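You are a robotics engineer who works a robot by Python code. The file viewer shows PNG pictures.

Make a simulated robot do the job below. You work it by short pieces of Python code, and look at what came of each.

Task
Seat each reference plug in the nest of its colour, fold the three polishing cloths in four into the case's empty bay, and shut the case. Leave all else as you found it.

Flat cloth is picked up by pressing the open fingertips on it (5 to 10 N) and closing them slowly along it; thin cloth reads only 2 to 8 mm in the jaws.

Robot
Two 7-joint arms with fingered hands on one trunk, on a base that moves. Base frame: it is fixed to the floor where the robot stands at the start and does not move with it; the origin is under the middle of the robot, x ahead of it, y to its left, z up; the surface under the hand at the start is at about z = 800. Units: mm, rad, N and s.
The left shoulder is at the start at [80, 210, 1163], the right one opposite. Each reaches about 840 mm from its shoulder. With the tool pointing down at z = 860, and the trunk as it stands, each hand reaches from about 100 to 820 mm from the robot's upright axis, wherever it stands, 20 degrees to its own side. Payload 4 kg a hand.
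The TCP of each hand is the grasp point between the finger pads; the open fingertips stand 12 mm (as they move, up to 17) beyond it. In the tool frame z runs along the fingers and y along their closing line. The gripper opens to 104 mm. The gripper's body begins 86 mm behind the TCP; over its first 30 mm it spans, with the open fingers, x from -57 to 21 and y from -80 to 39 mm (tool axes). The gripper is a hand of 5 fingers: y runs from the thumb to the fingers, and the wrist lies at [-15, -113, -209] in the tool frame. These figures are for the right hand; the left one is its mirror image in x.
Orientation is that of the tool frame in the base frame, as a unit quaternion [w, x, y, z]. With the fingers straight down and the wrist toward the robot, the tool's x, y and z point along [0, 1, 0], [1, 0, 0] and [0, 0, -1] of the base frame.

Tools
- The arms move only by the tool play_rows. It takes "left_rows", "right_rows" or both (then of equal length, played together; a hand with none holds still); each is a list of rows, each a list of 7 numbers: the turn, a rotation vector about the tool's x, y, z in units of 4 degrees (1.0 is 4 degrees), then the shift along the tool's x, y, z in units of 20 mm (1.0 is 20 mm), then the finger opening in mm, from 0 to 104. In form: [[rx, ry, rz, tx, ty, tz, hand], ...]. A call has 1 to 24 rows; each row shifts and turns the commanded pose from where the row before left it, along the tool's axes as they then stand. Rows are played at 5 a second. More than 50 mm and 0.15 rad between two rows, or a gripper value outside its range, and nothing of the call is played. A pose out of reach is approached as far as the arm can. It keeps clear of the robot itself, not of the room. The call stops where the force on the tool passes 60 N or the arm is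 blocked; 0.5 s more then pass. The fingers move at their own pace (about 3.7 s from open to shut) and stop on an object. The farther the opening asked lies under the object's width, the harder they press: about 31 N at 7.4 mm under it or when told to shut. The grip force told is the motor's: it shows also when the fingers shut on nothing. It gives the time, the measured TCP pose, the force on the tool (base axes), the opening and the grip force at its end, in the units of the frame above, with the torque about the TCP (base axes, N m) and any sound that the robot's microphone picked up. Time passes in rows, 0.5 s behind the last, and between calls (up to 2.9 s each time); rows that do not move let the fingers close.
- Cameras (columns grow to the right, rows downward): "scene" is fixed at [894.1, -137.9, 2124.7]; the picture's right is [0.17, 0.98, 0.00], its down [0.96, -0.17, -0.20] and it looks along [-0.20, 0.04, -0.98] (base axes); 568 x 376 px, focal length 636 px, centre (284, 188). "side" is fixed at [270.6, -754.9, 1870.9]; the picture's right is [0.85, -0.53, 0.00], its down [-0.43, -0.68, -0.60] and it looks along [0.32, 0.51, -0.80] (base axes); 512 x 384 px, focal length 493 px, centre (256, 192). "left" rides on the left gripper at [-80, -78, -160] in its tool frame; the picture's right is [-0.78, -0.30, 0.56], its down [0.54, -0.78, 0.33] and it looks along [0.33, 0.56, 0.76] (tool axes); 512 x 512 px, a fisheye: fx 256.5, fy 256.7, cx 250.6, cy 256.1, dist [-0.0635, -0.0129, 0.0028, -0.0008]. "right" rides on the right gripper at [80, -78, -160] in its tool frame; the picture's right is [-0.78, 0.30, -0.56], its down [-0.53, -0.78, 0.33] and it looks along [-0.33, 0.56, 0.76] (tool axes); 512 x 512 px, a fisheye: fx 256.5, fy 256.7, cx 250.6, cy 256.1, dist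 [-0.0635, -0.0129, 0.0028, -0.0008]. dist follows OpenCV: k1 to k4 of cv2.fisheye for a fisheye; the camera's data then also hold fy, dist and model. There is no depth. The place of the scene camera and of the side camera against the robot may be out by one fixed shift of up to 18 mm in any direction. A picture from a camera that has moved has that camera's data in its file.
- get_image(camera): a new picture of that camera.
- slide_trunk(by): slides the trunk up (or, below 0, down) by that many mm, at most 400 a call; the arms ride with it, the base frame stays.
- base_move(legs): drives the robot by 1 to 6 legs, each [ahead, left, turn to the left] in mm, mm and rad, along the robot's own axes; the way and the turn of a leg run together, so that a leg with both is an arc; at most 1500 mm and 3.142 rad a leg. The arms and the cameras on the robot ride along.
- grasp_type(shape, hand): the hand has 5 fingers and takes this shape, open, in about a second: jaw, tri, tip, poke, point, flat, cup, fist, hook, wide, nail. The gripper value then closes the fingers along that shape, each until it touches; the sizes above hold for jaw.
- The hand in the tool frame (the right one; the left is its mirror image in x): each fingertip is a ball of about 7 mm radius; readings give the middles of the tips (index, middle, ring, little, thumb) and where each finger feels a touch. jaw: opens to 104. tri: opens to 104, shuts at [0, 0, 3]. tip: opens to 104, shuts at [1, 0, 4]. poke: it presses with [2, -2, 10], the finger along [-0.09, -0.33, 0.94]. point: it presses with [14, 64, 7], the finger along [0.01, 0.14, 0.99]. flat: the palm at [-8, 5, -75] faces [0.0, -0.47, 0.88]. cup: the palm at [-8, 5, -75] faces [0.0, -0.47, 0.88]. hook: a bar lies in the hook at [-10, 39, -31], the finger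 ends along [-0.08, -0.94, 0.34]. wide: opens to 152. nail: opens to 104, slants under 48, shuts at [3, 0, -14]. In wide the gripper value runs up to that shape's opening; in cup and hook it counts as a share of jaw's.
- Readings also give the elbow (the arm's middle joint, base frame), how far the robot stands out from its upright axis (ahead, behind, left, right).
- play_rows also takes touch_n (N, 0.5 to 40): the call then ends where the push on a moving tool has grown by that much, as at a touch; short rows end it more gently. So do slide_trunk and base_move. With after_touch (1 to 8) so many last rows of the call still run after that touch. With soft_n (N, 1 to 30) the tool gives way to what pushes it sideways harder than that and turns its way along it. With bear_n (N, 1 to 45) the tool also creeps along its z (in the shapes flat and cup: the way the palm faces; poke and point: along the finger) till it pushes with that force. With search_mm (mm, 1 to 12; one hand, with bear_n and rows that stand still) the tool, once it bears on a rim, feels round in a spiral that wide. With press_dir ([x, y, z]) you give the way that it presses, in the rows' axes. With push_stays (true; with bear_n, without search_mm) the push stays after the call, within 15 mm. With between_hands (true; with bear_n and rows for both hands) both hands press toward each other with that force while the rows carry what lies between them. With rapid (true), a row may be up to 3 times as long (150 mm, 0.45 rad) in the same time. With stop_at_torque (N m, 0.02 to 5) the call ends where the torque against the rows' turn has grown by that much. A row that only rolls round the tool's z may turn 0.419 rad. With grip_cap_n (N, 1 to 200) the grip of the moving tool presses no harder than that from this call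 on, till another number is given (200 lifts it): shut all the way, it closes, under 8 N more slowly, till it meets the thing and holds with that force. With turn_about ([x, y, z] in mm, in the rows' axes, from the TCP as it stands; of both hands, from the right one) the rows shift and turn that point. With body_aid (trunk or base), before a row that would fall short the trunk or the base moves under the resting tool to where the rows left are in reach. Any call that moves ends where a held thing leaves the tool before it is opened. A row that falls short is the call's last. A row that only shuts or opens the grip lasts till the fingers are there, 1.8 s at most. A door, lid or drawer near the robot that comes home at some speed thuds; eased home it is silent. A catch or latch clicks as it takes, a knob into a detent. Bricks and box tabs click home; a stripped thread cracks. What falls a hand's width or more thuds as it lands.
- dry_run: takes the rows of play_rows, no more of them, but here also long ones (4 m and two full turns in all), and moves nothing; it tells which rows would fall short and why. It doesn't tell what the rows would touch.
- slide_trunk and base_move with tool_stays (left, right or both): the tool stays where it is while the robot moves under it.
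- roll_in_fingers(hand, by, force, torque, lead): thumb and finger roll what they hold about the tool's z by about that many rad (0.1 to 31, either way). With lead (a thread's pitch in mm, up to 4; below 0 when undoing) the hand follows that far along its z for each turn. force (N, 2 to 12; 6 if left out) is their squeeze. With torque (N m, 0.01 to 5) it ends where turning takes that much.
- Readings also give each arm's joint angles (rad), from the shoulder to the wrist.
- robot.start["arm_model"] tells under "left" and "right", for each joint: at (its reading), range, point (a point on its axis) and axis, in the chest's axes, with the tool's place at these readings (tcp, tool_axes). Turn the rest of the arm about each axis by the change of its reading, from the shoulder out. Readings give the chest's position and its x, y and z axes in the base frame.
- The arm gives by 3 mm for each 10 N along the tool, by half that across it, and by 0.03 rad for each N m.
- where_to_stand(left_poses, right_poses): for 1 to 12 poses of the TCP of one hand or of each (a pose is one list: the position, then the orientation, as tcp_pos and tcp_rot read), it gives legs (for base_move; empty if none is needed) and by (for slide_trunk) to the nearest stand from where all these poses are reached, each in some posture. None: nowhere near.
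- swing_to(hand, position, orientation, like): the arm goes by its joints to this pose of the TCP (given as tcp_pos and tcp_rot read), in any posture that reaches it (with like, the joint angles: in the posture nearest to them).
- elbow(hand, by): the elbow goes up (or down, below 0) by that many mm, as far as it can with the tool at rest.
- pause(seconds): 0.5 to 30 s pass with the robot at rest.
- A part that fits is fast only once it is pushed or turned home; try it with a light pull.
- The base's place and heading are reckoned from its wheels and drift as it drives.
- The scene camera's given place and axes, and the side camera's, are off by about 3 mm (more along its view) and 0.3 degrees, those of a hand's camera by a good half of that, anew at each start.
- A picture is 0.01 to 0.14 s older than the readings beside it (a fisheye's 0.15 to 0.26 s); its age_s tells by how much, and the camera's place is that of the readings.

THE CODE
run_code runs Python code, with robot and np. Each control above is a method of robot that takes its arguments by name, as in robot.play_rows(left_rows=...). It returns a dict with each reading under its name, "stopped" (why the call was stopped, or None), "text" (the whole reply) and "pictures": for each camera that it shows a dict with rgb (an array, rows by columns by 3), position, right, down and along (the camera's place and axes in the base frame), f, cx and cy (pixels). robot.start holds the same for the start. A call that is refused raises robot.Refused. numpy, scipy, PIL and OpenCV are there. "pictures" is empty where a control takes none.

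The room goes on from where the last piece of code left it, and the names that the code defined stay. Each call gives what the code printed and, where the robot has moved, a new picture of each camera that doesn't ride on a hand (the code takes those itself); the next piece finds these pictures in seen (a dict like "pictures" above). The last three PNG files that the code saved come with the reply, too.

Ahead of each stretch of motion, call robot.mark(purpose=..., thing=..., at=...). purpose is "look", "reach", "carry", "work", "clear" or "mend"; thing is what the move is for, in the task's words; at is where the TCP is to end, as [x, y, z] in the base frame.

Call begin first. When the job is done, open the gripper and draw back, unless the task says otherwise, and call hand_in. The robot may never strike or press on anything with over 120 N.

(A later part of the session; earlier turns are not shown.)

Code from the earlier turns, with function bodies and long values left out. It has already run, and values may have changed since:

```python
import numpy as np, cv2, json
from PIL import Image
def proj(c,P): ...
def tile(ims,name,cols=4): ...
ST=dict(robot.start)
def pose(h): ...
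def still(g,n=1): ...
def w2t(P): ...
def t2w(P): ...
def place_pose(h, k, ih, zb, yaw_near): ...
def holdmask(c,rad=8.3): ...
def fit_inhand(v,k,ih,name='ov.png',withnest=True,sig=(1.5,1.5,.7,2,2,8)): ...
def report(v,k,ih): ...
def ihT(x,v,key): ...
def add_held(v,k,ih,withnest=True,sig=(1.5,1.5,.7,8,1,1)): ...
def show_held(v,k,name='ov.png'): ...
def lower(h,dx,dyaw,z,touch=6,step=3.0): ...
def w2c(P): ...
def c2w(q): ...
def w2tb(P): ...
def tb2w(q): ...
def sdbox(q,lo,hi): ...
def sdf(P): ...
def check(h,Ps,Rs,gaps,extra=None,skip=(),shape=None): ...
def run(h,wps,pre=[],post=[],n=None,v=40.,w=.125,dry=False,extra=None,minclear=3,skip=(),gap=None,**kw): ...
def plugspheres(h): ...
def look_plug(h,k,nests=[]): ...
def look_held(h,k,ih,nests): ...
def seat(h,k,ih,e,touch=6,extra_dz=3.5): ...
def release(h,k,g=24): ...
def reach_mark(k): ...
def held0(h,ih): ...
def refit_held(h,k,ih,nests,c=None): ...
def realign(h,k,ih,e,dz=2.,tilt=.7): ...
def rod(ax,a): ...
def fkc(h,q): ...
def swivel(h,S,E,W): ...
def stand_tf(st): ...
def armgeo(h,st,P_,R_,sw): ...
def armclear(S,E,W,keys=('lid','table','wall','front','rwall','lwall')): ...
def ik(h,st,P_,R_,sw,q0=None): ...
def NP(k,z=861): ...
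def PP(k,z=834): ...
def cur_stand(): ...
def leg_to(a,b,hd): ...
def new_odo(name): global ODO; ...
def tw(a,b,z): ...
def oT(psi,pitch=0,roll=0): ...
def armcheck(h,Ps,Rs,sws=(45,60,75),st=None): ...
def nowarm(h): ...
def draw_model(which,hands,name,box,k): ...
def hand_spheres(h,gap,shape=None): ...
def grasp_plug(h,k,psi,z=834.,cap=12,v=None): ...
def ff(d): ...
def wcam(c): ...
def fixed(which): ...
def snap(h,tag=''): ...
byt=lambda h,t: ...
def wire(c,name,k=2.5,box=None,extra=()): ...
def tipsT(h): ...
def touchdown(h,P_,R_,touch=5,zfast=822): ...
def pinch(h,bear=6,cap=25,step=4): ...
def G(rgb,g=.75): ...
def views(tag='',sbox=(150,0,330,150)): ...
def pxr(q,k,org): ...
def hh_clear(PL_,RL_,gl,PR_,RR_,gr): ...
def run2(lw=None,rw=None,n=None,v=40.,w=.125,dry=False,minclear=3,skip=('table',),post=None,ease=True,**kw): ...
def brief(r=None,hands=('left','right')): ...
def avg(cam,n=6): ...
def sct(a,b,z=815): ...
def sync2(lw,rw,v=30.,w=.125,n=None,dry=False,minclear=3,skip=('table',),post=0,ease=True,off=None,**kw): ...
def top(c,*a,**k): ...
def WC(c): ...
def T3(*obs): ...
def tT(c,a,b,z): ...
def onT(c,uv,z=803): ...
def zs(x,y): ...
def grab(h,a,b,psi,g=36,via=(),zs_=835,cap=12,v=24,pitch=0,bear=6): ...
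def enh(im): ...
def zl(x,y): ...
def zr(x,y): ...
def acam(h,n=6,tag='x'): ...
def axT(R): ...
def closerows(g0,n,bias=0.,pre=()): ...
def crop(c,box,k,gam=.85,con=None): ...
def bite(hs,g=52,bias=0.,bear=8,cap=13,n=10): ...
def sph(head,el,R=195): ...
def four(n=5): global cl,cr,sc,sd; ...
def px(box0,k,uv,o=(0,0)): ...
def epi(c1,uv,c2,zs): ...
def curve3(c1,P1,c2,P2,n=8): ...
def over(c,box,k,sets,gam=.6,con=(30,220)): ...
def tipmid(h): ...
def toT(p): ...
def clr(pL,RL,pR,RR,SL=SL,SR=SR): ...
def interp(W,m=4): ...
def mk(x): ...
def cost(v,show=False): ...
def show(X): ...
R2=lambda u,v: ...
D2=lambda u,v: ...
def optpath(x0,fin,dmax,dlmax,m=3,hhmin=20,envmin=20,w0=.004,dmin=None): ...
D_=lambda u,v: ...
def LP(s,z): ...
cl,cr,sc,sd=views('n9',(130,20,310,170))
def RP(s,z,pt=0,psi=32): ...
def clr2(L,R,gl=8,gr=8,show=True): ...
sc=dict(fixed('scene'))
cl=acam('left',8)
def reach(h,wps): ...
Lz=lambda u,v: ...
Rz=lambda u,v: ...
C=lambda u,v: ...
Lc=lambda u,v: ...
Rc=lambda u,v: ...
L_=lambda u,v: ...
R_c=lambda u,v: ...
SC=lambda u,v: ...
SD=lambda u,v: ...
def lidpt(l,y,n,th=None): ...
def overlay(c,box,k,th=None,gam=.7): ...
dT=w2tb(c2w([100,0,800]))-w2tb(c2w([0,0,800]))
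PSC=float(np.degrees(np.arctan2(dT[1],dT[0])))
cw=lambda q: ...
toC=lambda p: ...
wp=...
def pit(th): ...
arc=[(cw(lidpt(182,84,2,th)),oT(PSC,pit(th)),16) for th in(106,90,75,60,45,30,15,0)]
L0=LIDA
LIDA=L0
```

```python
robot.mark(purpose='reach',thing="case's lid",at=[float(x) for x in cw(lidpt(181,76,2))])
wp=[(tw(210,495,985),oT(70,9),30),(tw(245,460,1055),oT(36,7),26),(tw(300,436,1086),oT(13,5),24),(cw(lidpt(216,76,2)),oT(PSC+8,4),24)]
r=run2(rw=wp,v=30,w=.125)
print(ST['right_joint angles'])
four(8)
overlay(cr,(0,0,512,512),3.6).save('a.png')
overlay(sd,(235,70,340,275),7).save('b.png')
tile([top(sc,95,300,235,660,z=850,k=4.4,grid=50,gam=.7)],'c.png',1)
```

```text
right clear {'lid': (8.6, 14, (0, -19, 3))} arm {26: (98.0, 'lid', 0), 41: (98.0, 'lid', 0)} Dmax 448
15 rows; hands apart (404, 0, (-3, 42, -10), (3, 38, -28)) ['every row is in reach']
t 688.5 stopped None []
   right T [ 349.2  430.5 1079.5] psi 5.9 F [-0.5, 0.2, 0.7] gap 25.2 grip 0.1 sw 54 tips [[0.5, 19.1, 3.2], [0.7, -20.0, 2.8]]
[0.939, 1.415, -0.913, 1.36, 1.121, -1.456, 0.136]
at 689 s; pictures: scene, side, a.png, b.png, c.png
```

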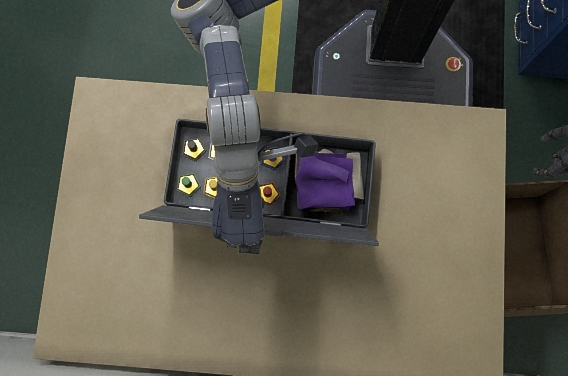

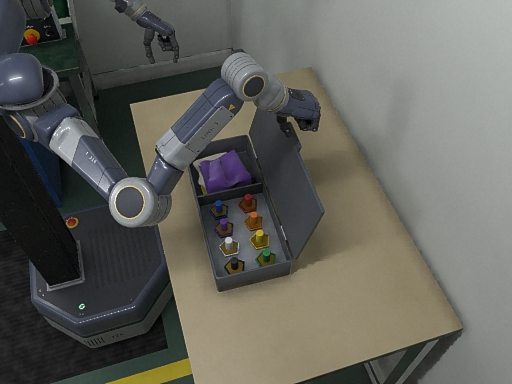

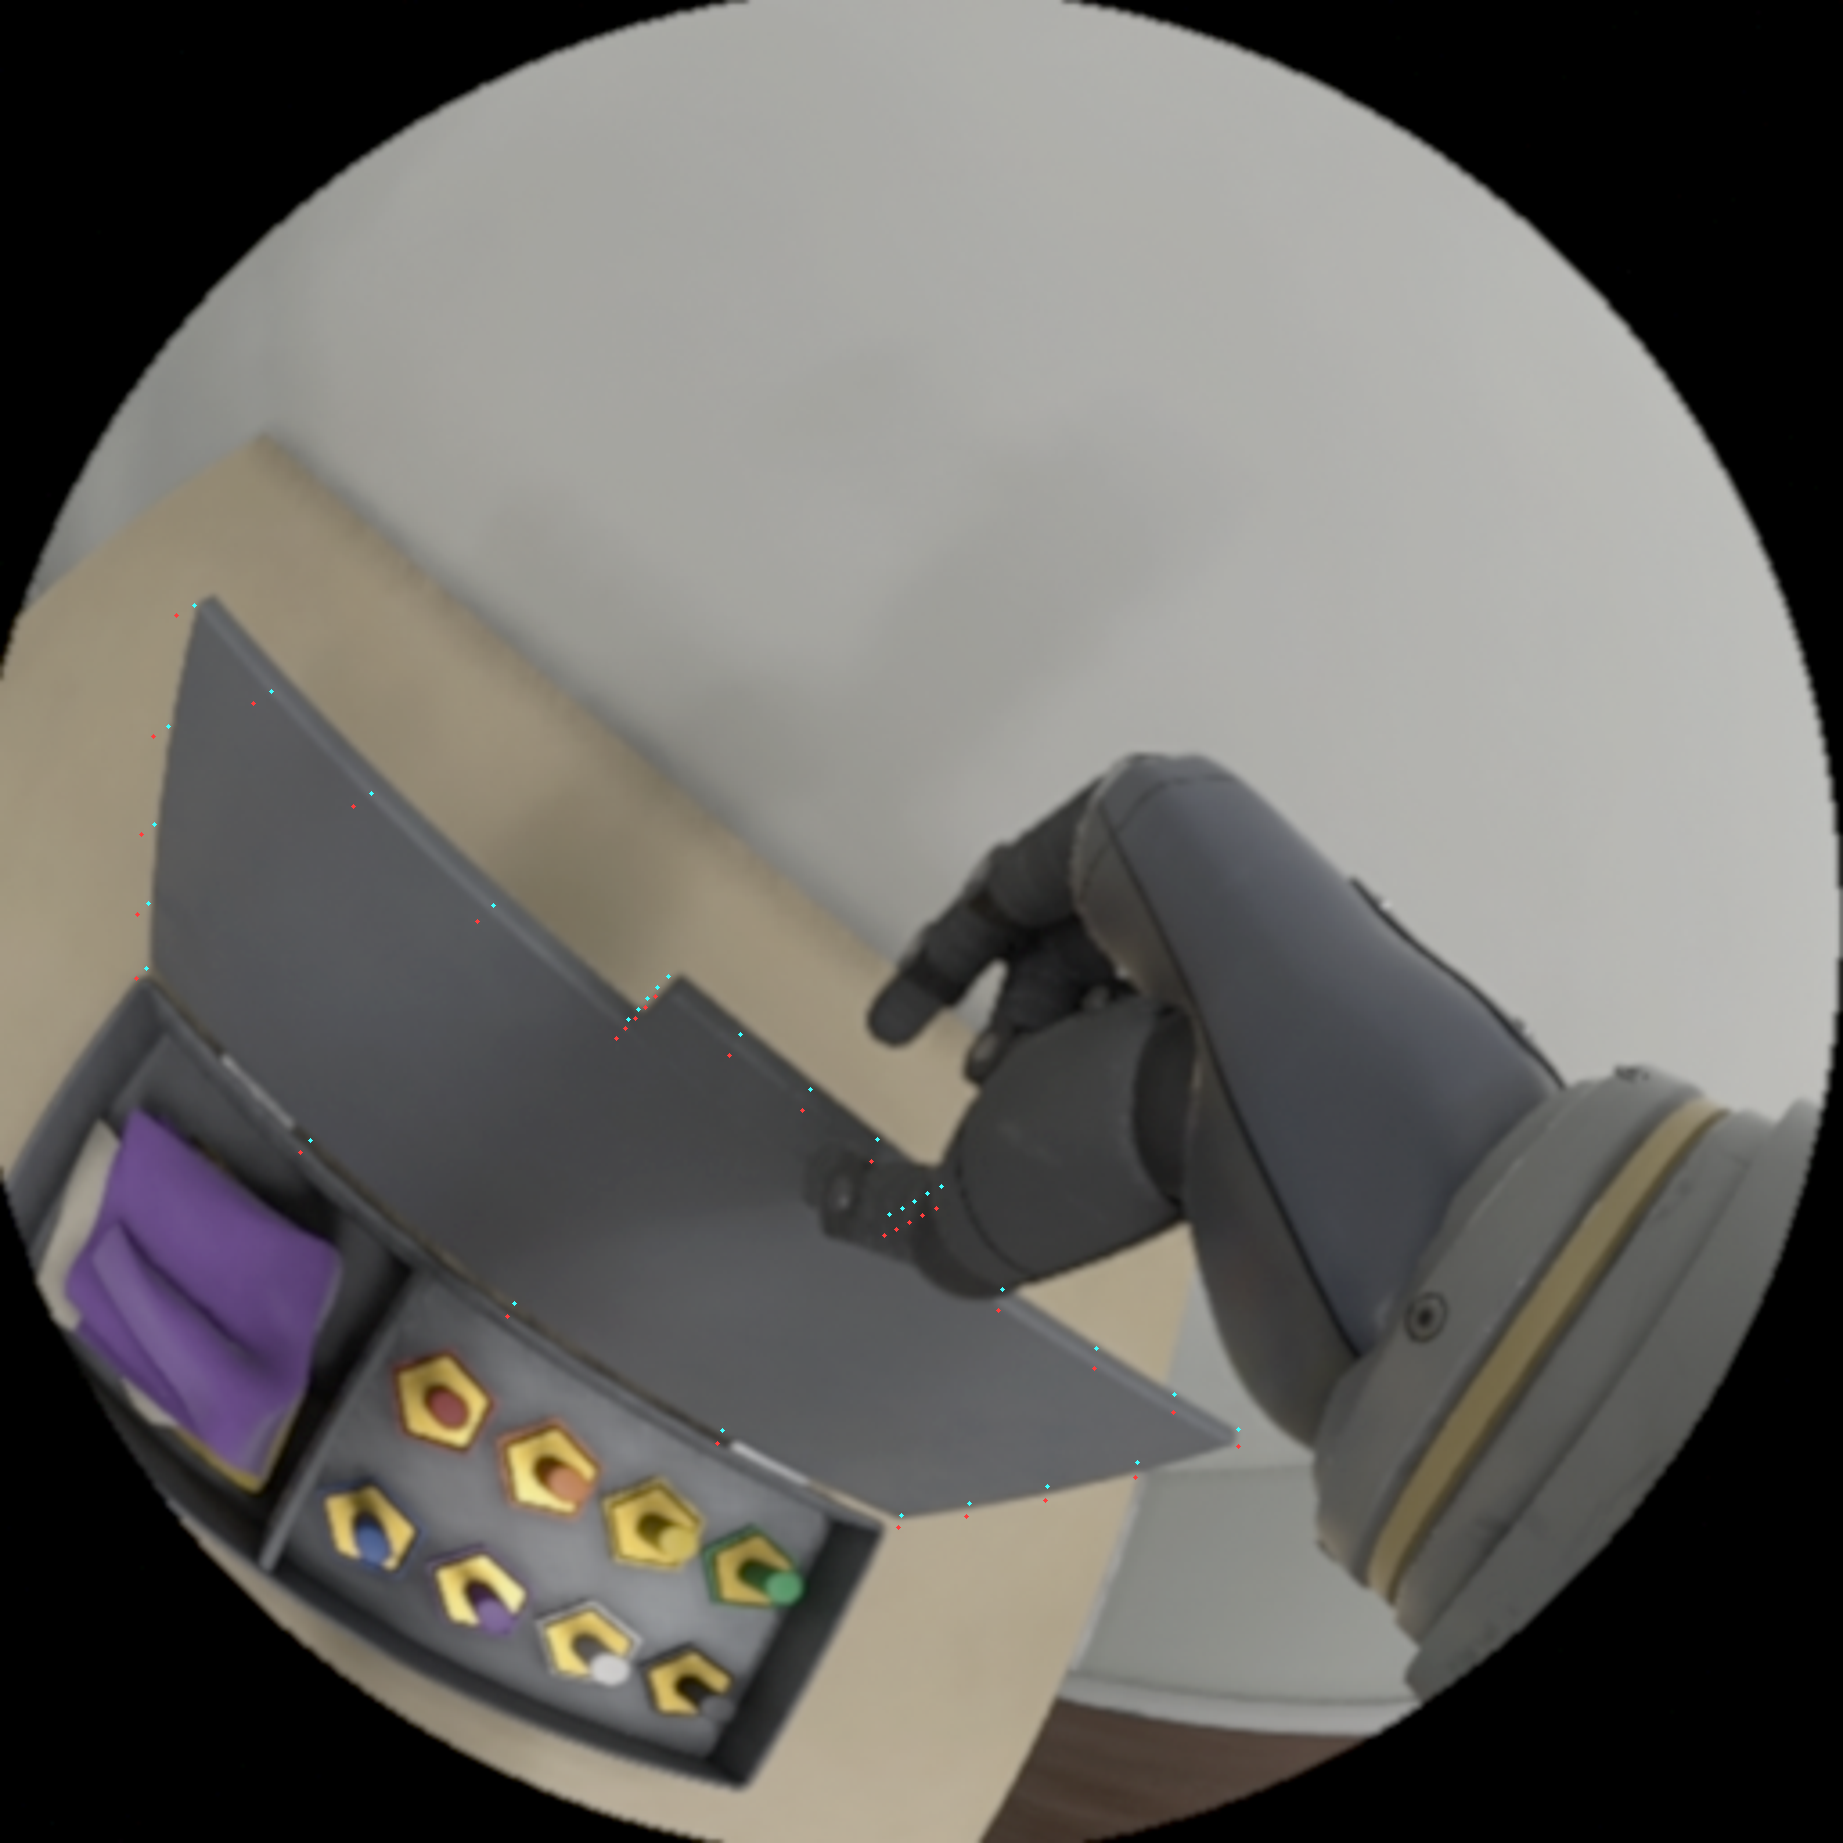

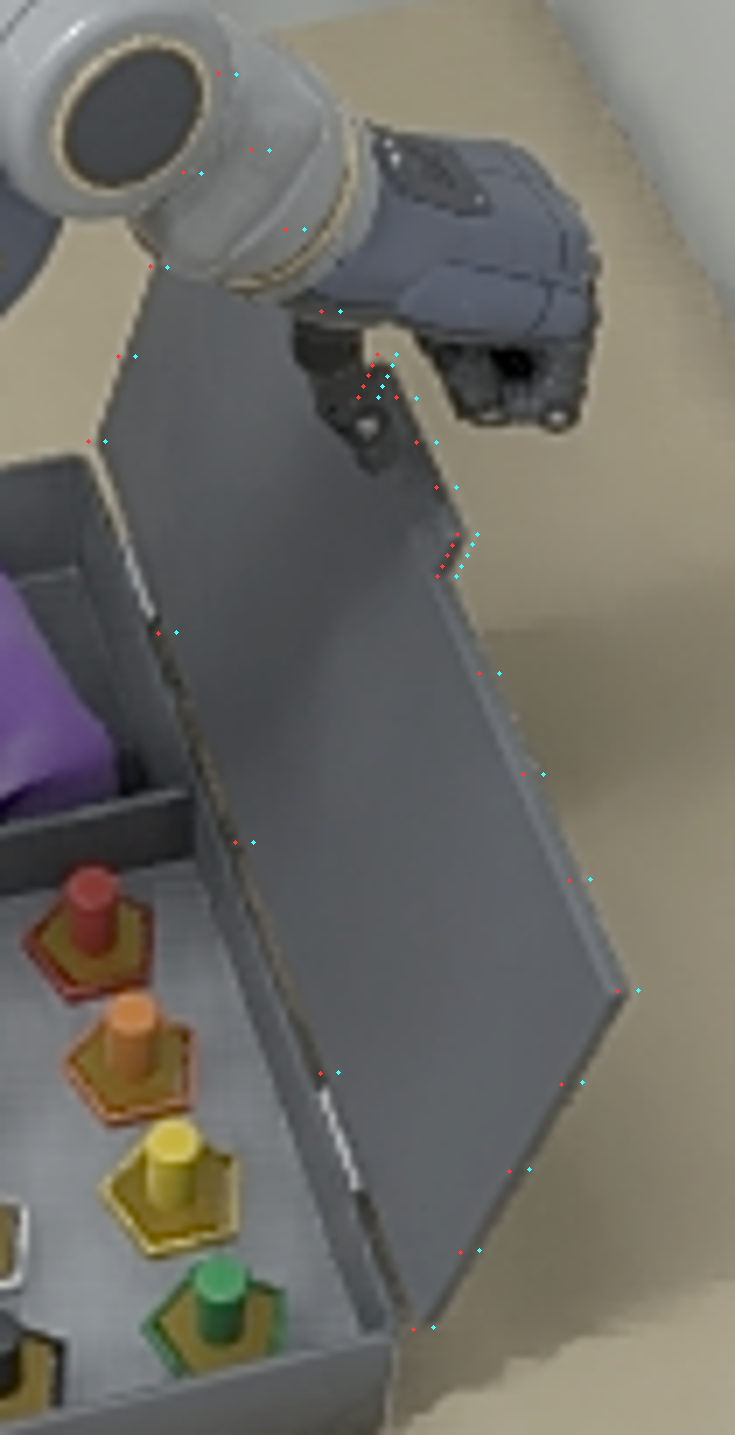

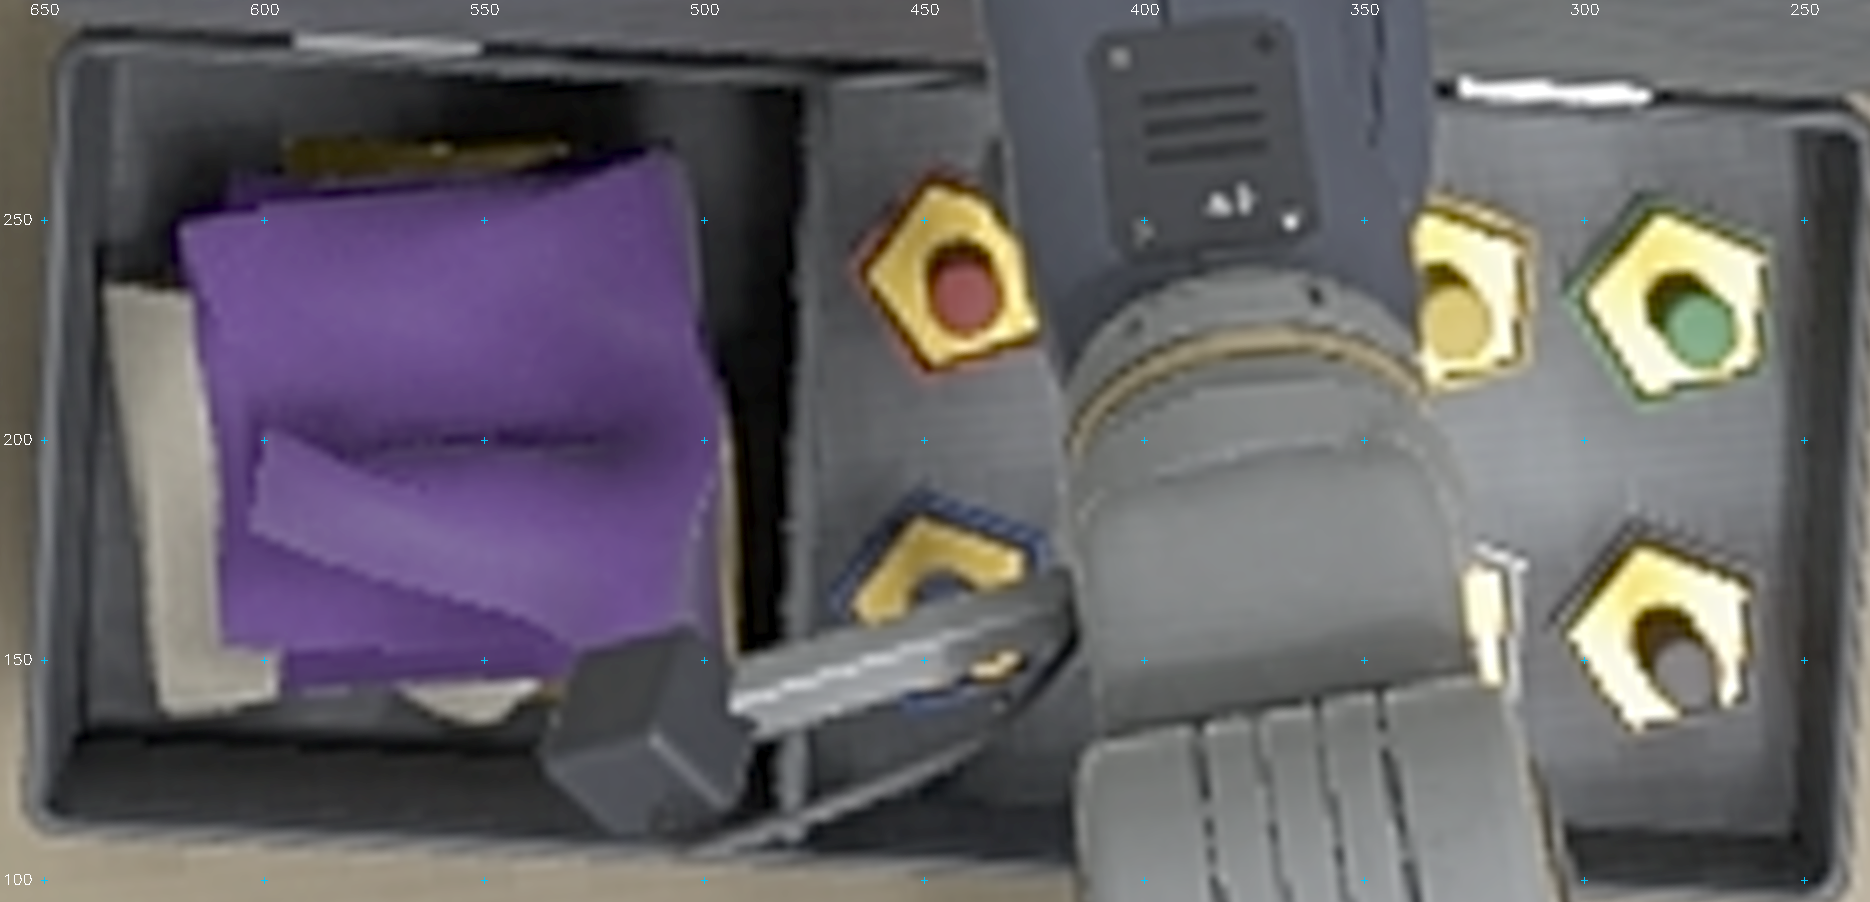

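```python
R_c=lambda u,v:(cr,px((0,0),3.6,(u,v))); SD=lambda u,v:(sd,px((235,70),7,(u,v))); SC=lambda u,v:(sc,px((130,195),7,(u,v))); L_=lambda u,v:(cl,px((325,15),10,(u,v)))
def C3(*o):
    p,res=T3(*o); q=w2c(tb2w(p)); a=np.radians(106); r_=q-[92,0,872]
    return q.round(1),'l %.1f n %.1f'%(r_@[-np.cos(a),0,np.sin(a)],r_@[np.sin(a),0,np.cos(a)]),res
print('tab L outer',C3(R_c(681,974),SC(1060,290),SD(388,362)))
print('tab L root',C3(R_c(637,1009),SC(1064,281),SD(366,400)))
print('lid TL outer',C3(R_c(213,595),SC(1743,356),SD(230,78),L_(136,174)))
print('lid TR outer',C3(R_c(1240,1432),SC(63,164),SD(631,990)))
print('hinge1 L',C3(R_c(225,1058),SC(1476,209),SD(125,545),L_(610,1018)))
print('hinge1 R',C3(R_c(292,1126),SC(1332,192),SD(152,615),L_(715,988)))
print('hinge2 L',C3(R_c(735,1446),SC(561,104),SD(320,1090)))
print('hinge2 R',C3(R_c(806,1482),SC(413,89),SD(358,1188)))
print('lid BR',C3(R_c(900,1518),SC(232,73),SD(418,1325)))
print('lid BL',C3(R_c(151,968),L_(430,1066),SD(97,445)))
print('case FR',w2c(tb2w(onT(cr,px((0,0),3.6,(744,1790)),870))),'BR',w2c(tb2w(onT(cr,px((0,0),3.6,(886,1526)),870))))
print('front rim (scene)',[w2c(tb2w([a,b,850.]))[:2].round(1) for a,b in((111,640),(96,262))])
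overlay(cr,(150,240,330,380),10,gam=.5).save('a.png')
```

```text
tab L outer (array([ 153.8,  123.5, 1065.5]), 'l 203.0 n 6.1', array([-0.6,  0.5, -0.8,  0.1,  1.5, -1.6]))
tab L root (array([ 149.2,  125.1, 1048. ]), 'l 184.9 n 6.4', array([-0.5,  0.9, -0.1,  0.2,  2.1, -1.6]))
lid TL outer (array([ 150.5,  286.7, 1047.1]), 'l 184.4 n 8.0', array([-2.3,  1.5, -1.8,  1.1,  2.1, -0.7, -1.8, -2. ]))
lid TR outer (array([ 147.3, -119.7, 1045.2]), 'l 181.7 n 5.4', array([-0.1,  0.2,  0. , -0.2,  0.5, -0.2]))
hinge1 L (array([ 94.4, 235.1, 872.7]), 'l 1.3 n 2.1', array([-1.1,  2.2,  0. ,  1. ,  0.9, -0.8, -1.4, -0.5]))
hinge1 R (array([ 94.3, 195.8, 872.4]), 'l 1.0 n 2.1', array([-0.9,  2.2,  0.8,  1.1,  1. ,  0. , -1.2, -0.9]))
hinge2 L (array([ 92.7, -24.6, 873.5]), 'l 1.6 n 0.3', array([-0.5,  1.1,  0.2,  0.4,  1.3, -0.3]))
hinge2 R (array([ 92.9, -65.3, 871.5]), 'l -0.2 n 1.0', array([0.2, 1.2, 1.1, 0.5, 1. , 0.3]))
lid BR (array([  94.9, -118.7,  872.1]), 'l 0.9 n 2.7', array([-0.2,  1.1,  0.1,  0.7,  0.5, -0.2]))
lid BL (array([ 97.7, 286.9, 873. ]), 'l 2.5 n 5.2', array([-0.8,  1.4, -1.1, -0.4,  1.1, -0.4]))
case FR [ -83.83 -112.23  870.  ] BR [  90.47 -114.09  870.  ]
front rim (scene) [array([-92.7, 276.5]), array([ -93. , -101.8])]
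at 689 s; pictures: a.png
```

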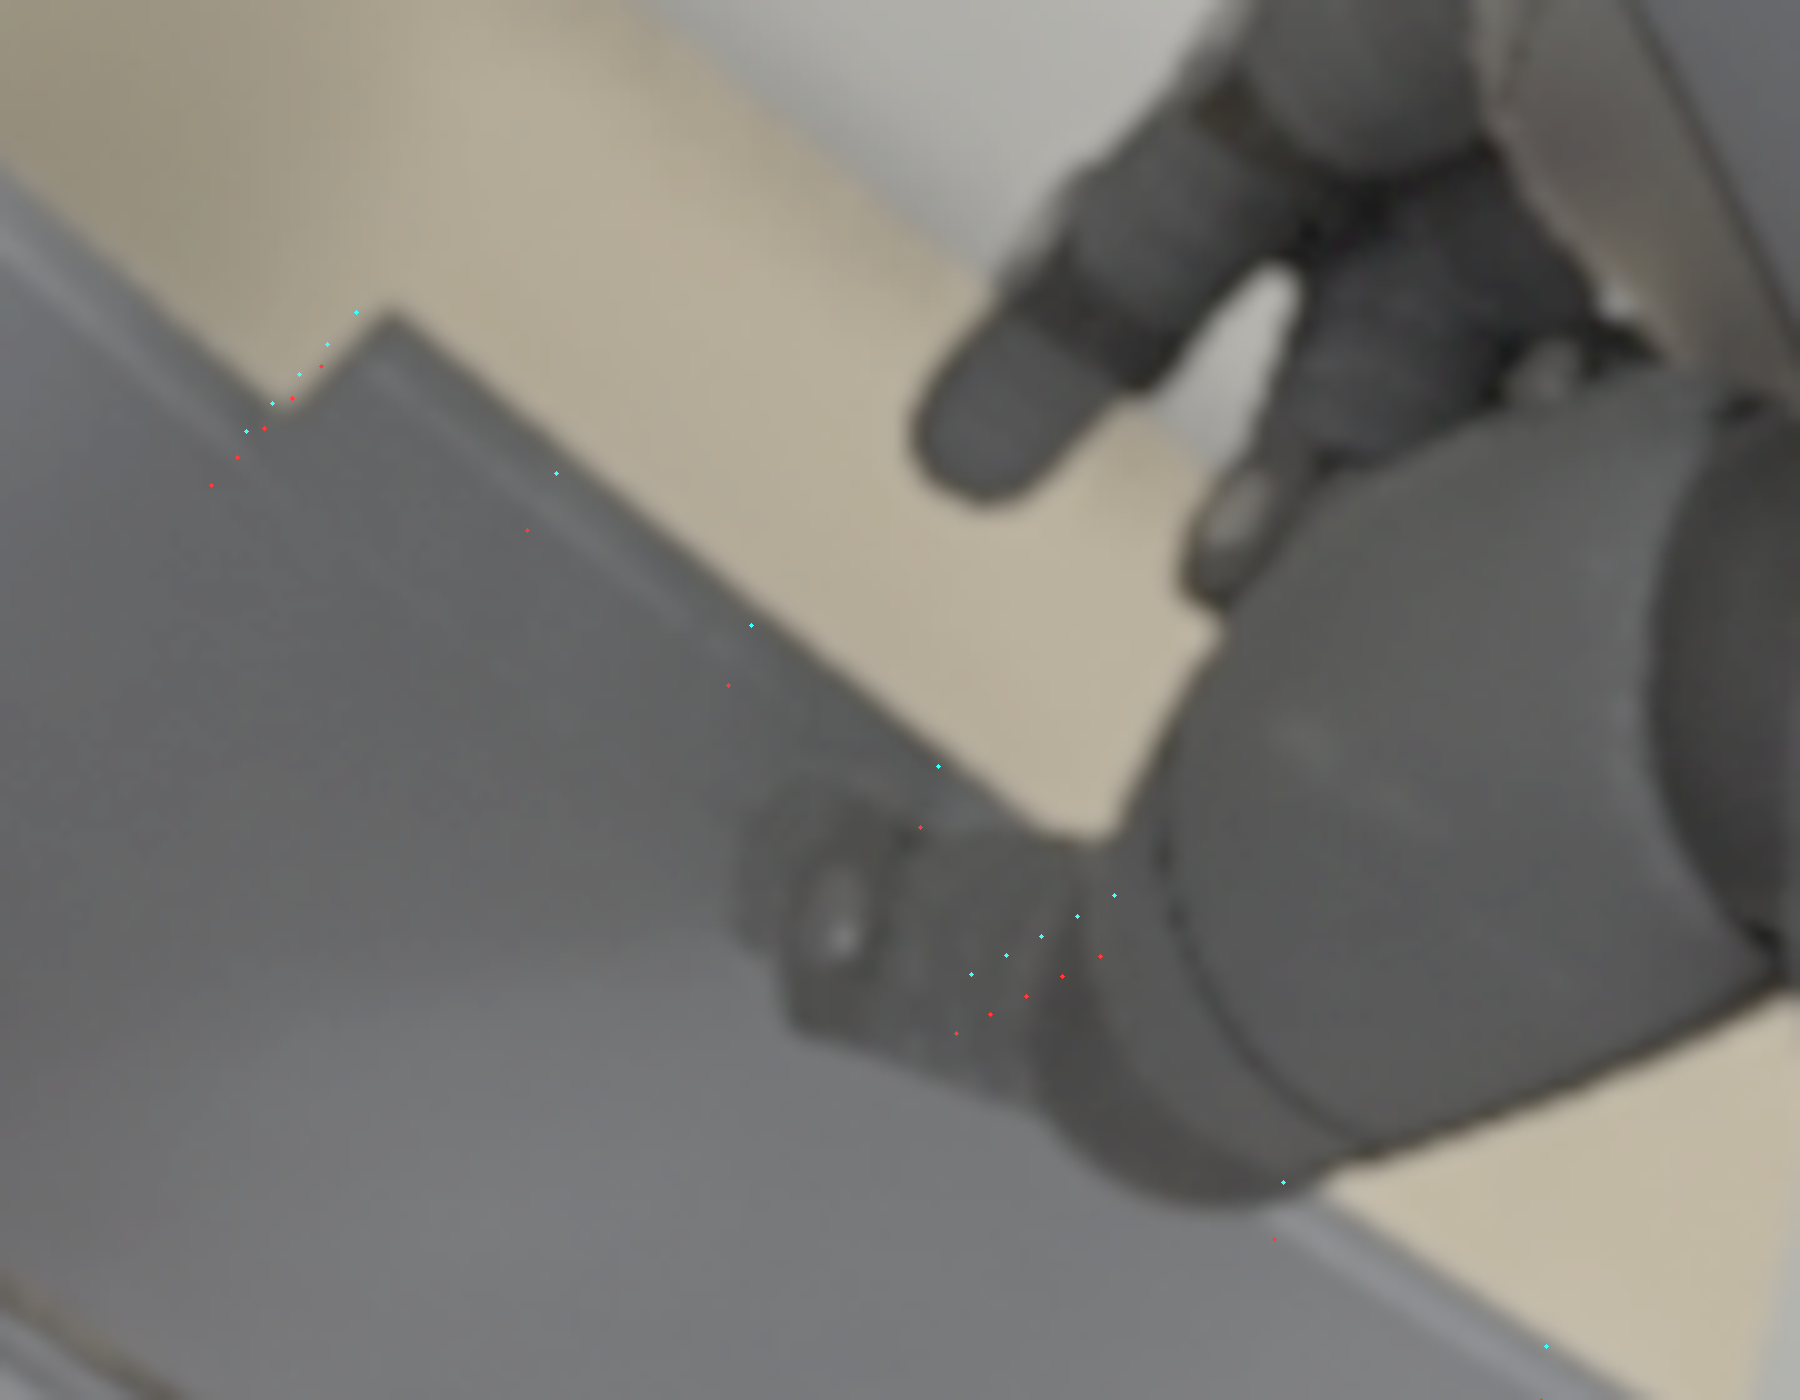

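```python
HX=93.5
def lp(l,y,n,th):
    a=np.radians(th); return cw(np.array([HX,0,872.])+l*np.array([-np.cos(a),0,np.sin(a)])+n*np.array([np.sin(a),0,np.cos(a)])+[0,y,0])
def pit(th): return float(np.interp(th,[0,15,45,106],[62,55,37,4]))
def yw(th): return PSC+float(np.interp(th,[0,50,106],[20,20,8]))
def ll(th): return float(np.interp(th,[0,20,60,106],[190.5,189,189,186.5]))
def arcw(th,g=16,n=2.5): return (lp(ll(th),76,n,th),oT(yw(th),pit(th)),g)
r=run2(rw=[(lp(200,76,3,106),oT(yw(106),4),22),(lp(186.5,76,3,106),oT(yw(106),4),18)],v=10,skip=('table','lid'))
print(ST['right_fingertips'],ST['right_touch'])
robot.mark(purpose='work',thing="case's lid",at=[float(x) for x in arcw(0)[0]])
r=run2(rw=[arcw(102),arcw(98),arcw(94)],v=10,skip=('table','lid'),touch_n=9,post={'right':still(16,2)})
print(r['text'])
four(4)
tile([crop(cr,(0,120,400,512),2.4,gam=.6),crop(sd,(200,60,350,290),4,gam=.7)],'a.png',2)
```

```text
right clear {} arm {39: (152.0, 'front', 4), 54: (176.0, 'lid', 4)} Dmax 447
5 rows; hands apart (466, 4, (-86, -88, -173), (86, -88, -173)) ['every row is in reach']
t 690.1 stopped None []
   right T [ 343.7  430.7 1050.4] psi 6.0 F [0.0, 0.7, 1.7] gap 19.8 grip 0.0 sw 54 tips [[0.7, 16.6, 4.4], [-0.1, -17.9, 3.2]]
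[[0.7, 16.6, 4.4], [-9.8, -3.7, -48.9], [-25.3, -7.7, -54.1], [-36.3, -8.3, -62.0], [-0.1, -17.9, 3.2]] [[5.3, 7.4, 10.9], None, None, None, [3.4, -10.2, 9.2]]
right clear {} arm {39: (152.0, 'front', 0), 54: (179.0, 'lid', 0)} Dmax 431
6 rows; hands apart (453, 5, (-86, -88, -173), (86, -88, -173)) ['every row is in reach']
t 692.4 stopped None []
   right T [ 305.2  432.  1058.9] psi 7.8 F [0.1, -1.2, 0.5] gap 18.0 grip 0.1 sw 50 tips [[0.4, 15.0, 3.3], [0.1, -16.0, 3.6]]
clock: 692.4
left_tcp_pos: [682.4, 424.1, 914.6]
left_tcp_rot: [0.098, 0.839, 0.509, -0.166]
left_wrist_force: [0.5, 1.0, 0.2]
left_mean force: [0.62, 0.97, 0.17]
left_ft_torque: [-0.07, 0.13, -0.31]
left_finger_gap: 50.8
left_grasp_force: 0.1
left_shape: tip
left_fingertips: [[-0.1, 32.7, 3.5], [8.7, -4.5, -47.3], [24.9, -7.1, -56.0], [35.6, -7.8, -61.7], [0.3, -35.4, 2.8]]
left_joint angles: [1.452, 1.674, -1.927, 2.159, 1.454, -0.48, 0.602]
left_elbow: [477.0, 801.0, 1203.0]
right_tcp_pos: [718.4, -138.6, 1058.9]
right_tcp_rot: [0.069, 0.742, 0.664, 0.06]
right_wrist_force: [0.1, -1.2, 0.5]
right_mean force: [0.11, -1.05, 0.39]
right_ft_torque: [0.18, 0.02, -0.16]
right_finger_gap: 18.0
right_grasp_force: 0.1
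right_shape: tip
right_fingertips: [[0.4, 15.0, 3.3], [-7.9, -4.1, -47.1], [-25.3, -7.7, -54.1], [-36.3, -8.3, -62.0], [0.1, -16.0, 3.6]]
right_joint angles: [1.117, 1.243, -0.916, 1.649, 1.091, -1.393, 0.138]
right_elbow: [332.0, -170.0, 1057.0]
right joints allow a turn about the tool's z of: [1.92, -1.92]
trunk travel left (down, up): [-540.0, 300.0]
robot x, y, heading: [257.4, 333.3, -0.244]
stands out: [590.0, 270.0, 580.0, 540.0]
chest position: [262.4, 330.2, 1166.9]
chest axes: [[0.9711, -0.2387, -0.0011], [0.2387, 0.9711, 0.0001], [0.001, -0.0003, 1.0]]
at 692 s; pictures: scene, side, a.png
```

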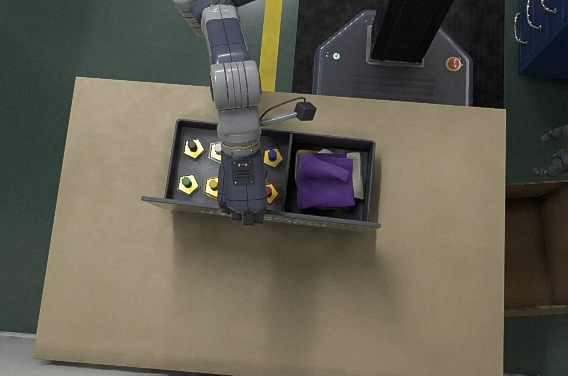

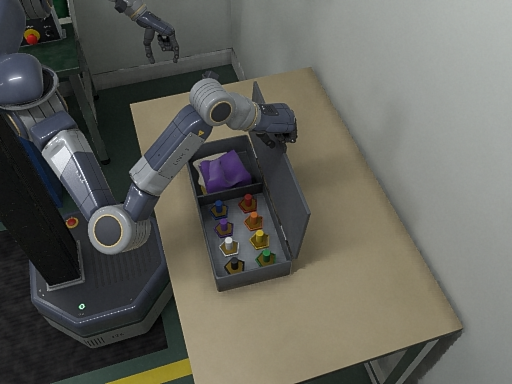

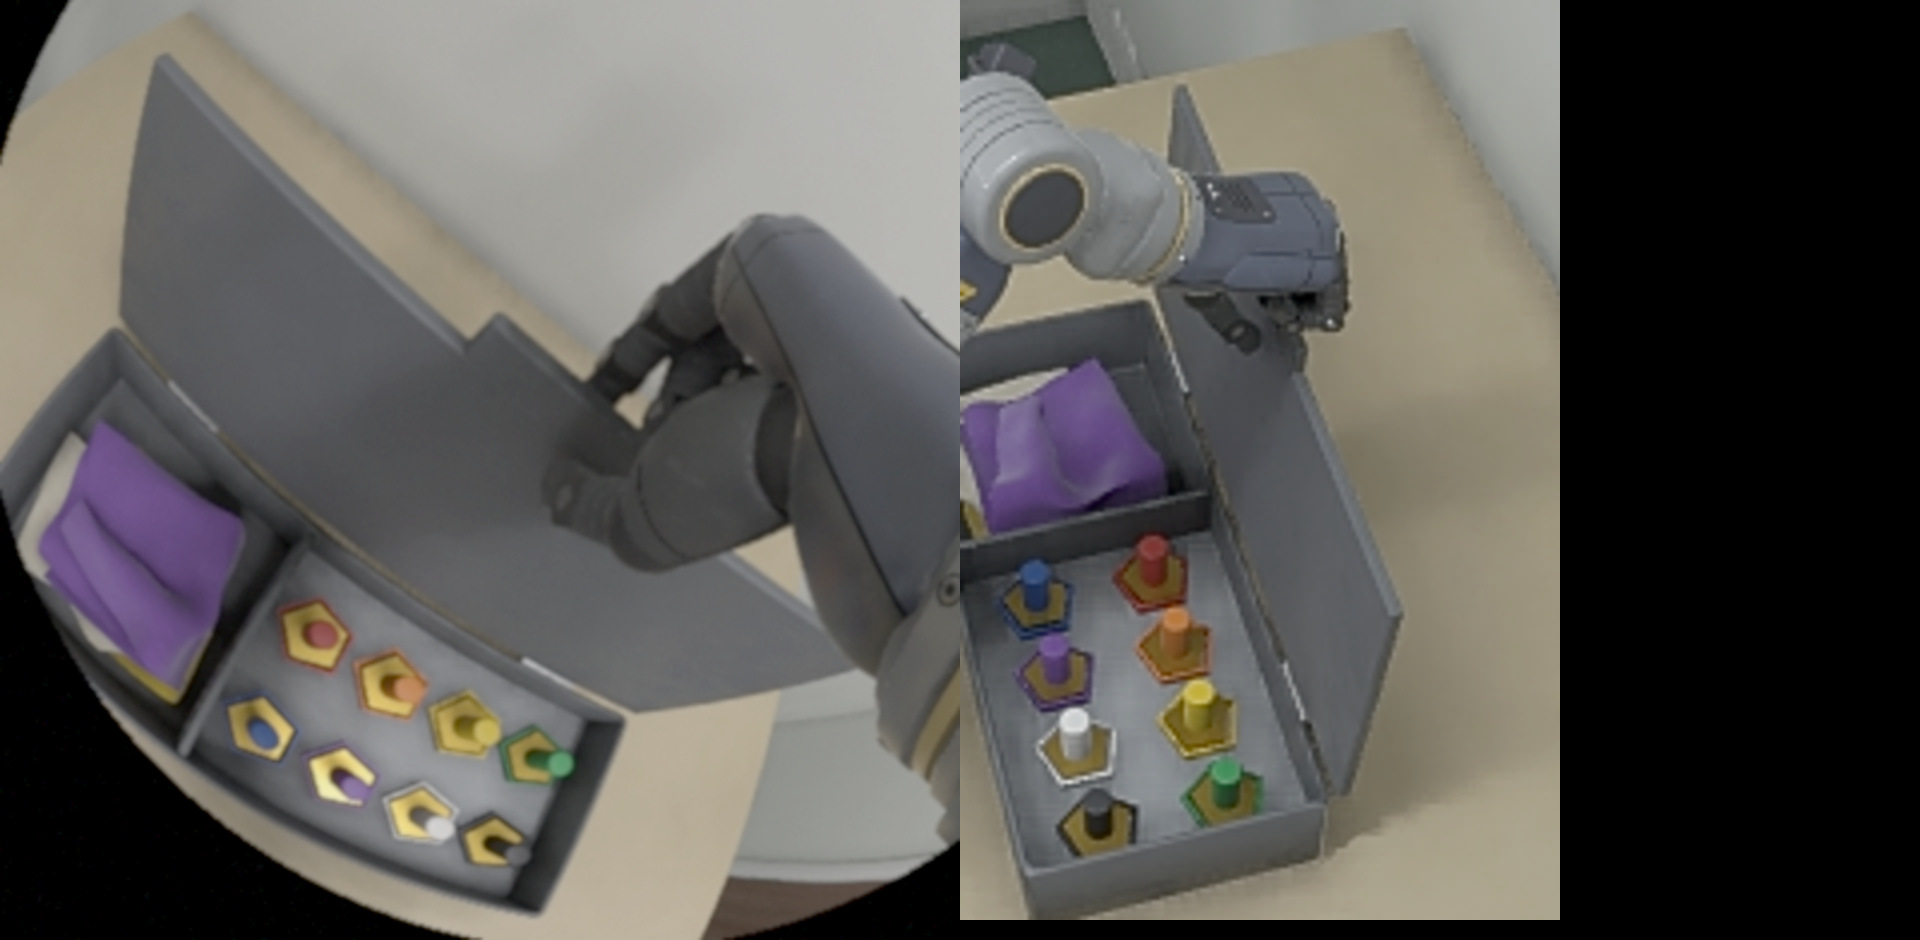

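```python
wp=[arcw(th) for th in(85,75,65,55,45,35,25,18,12)]
r=run2(rw=wp,v=15,w=.09,skip=('table','lid'),post={'right':still(16,2)})
print(ST['right_joint angles'],ST['right_touch'],toT(np.array(ST['right_elbow'])),nowarm('right'))
print('tips C',[toC(pose('right')[1].apply(ST['right_fingertips'][i])+pose('right')[0]).round(1) for i in(0,4)])
four(4)
tile([crop(cr,(0,60,450,512),2.1,gam=.6),crop(sd,(140,110,320,310),4.7,gam=.7)],'a.png',2)
tile([crop(cl,(360,80,512,230),10,gam=.6)],'b.png',1)
```

```text
right clear {'front': (23.5, 20, (0, -15, 3))} arm {35: (130.0, 'table', 20), 50: (130.0, 'table', 20)} Dmax 378
21 rows; hands apart (444, 4, (-86, -88, -173), (86, -88, -173)) ['every row is in reach']
t 697.1 stopped None []
   right T [103.6 439.3 913.8] psi 17.5 F [-0.5, 0.2, 1.2] gap 17.3 grip 0.1 sw -3 tips [[0.4, 15.0, 3.3], [0.1, -16.0, 3.6]]
[1.567, -0.187, -0.199, 1.885, 1.613, -1.672, -1.428] [None, None, None, None, [-0.1, -10.1, -2.1]] [-175.64  640.64  873.  ] (-3, {'lid': 358.0, 'table': 129.0, 'wall': 674.0, 'front': 183.0, 'rwall': 200.0, 'lwall': 233.0})
tips C [array([-82.1,  79.8, 924.5]), array([-97.8,  73.9, 898.5])]
at 697 s; pictures: scene, side, a.png, b.png
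```

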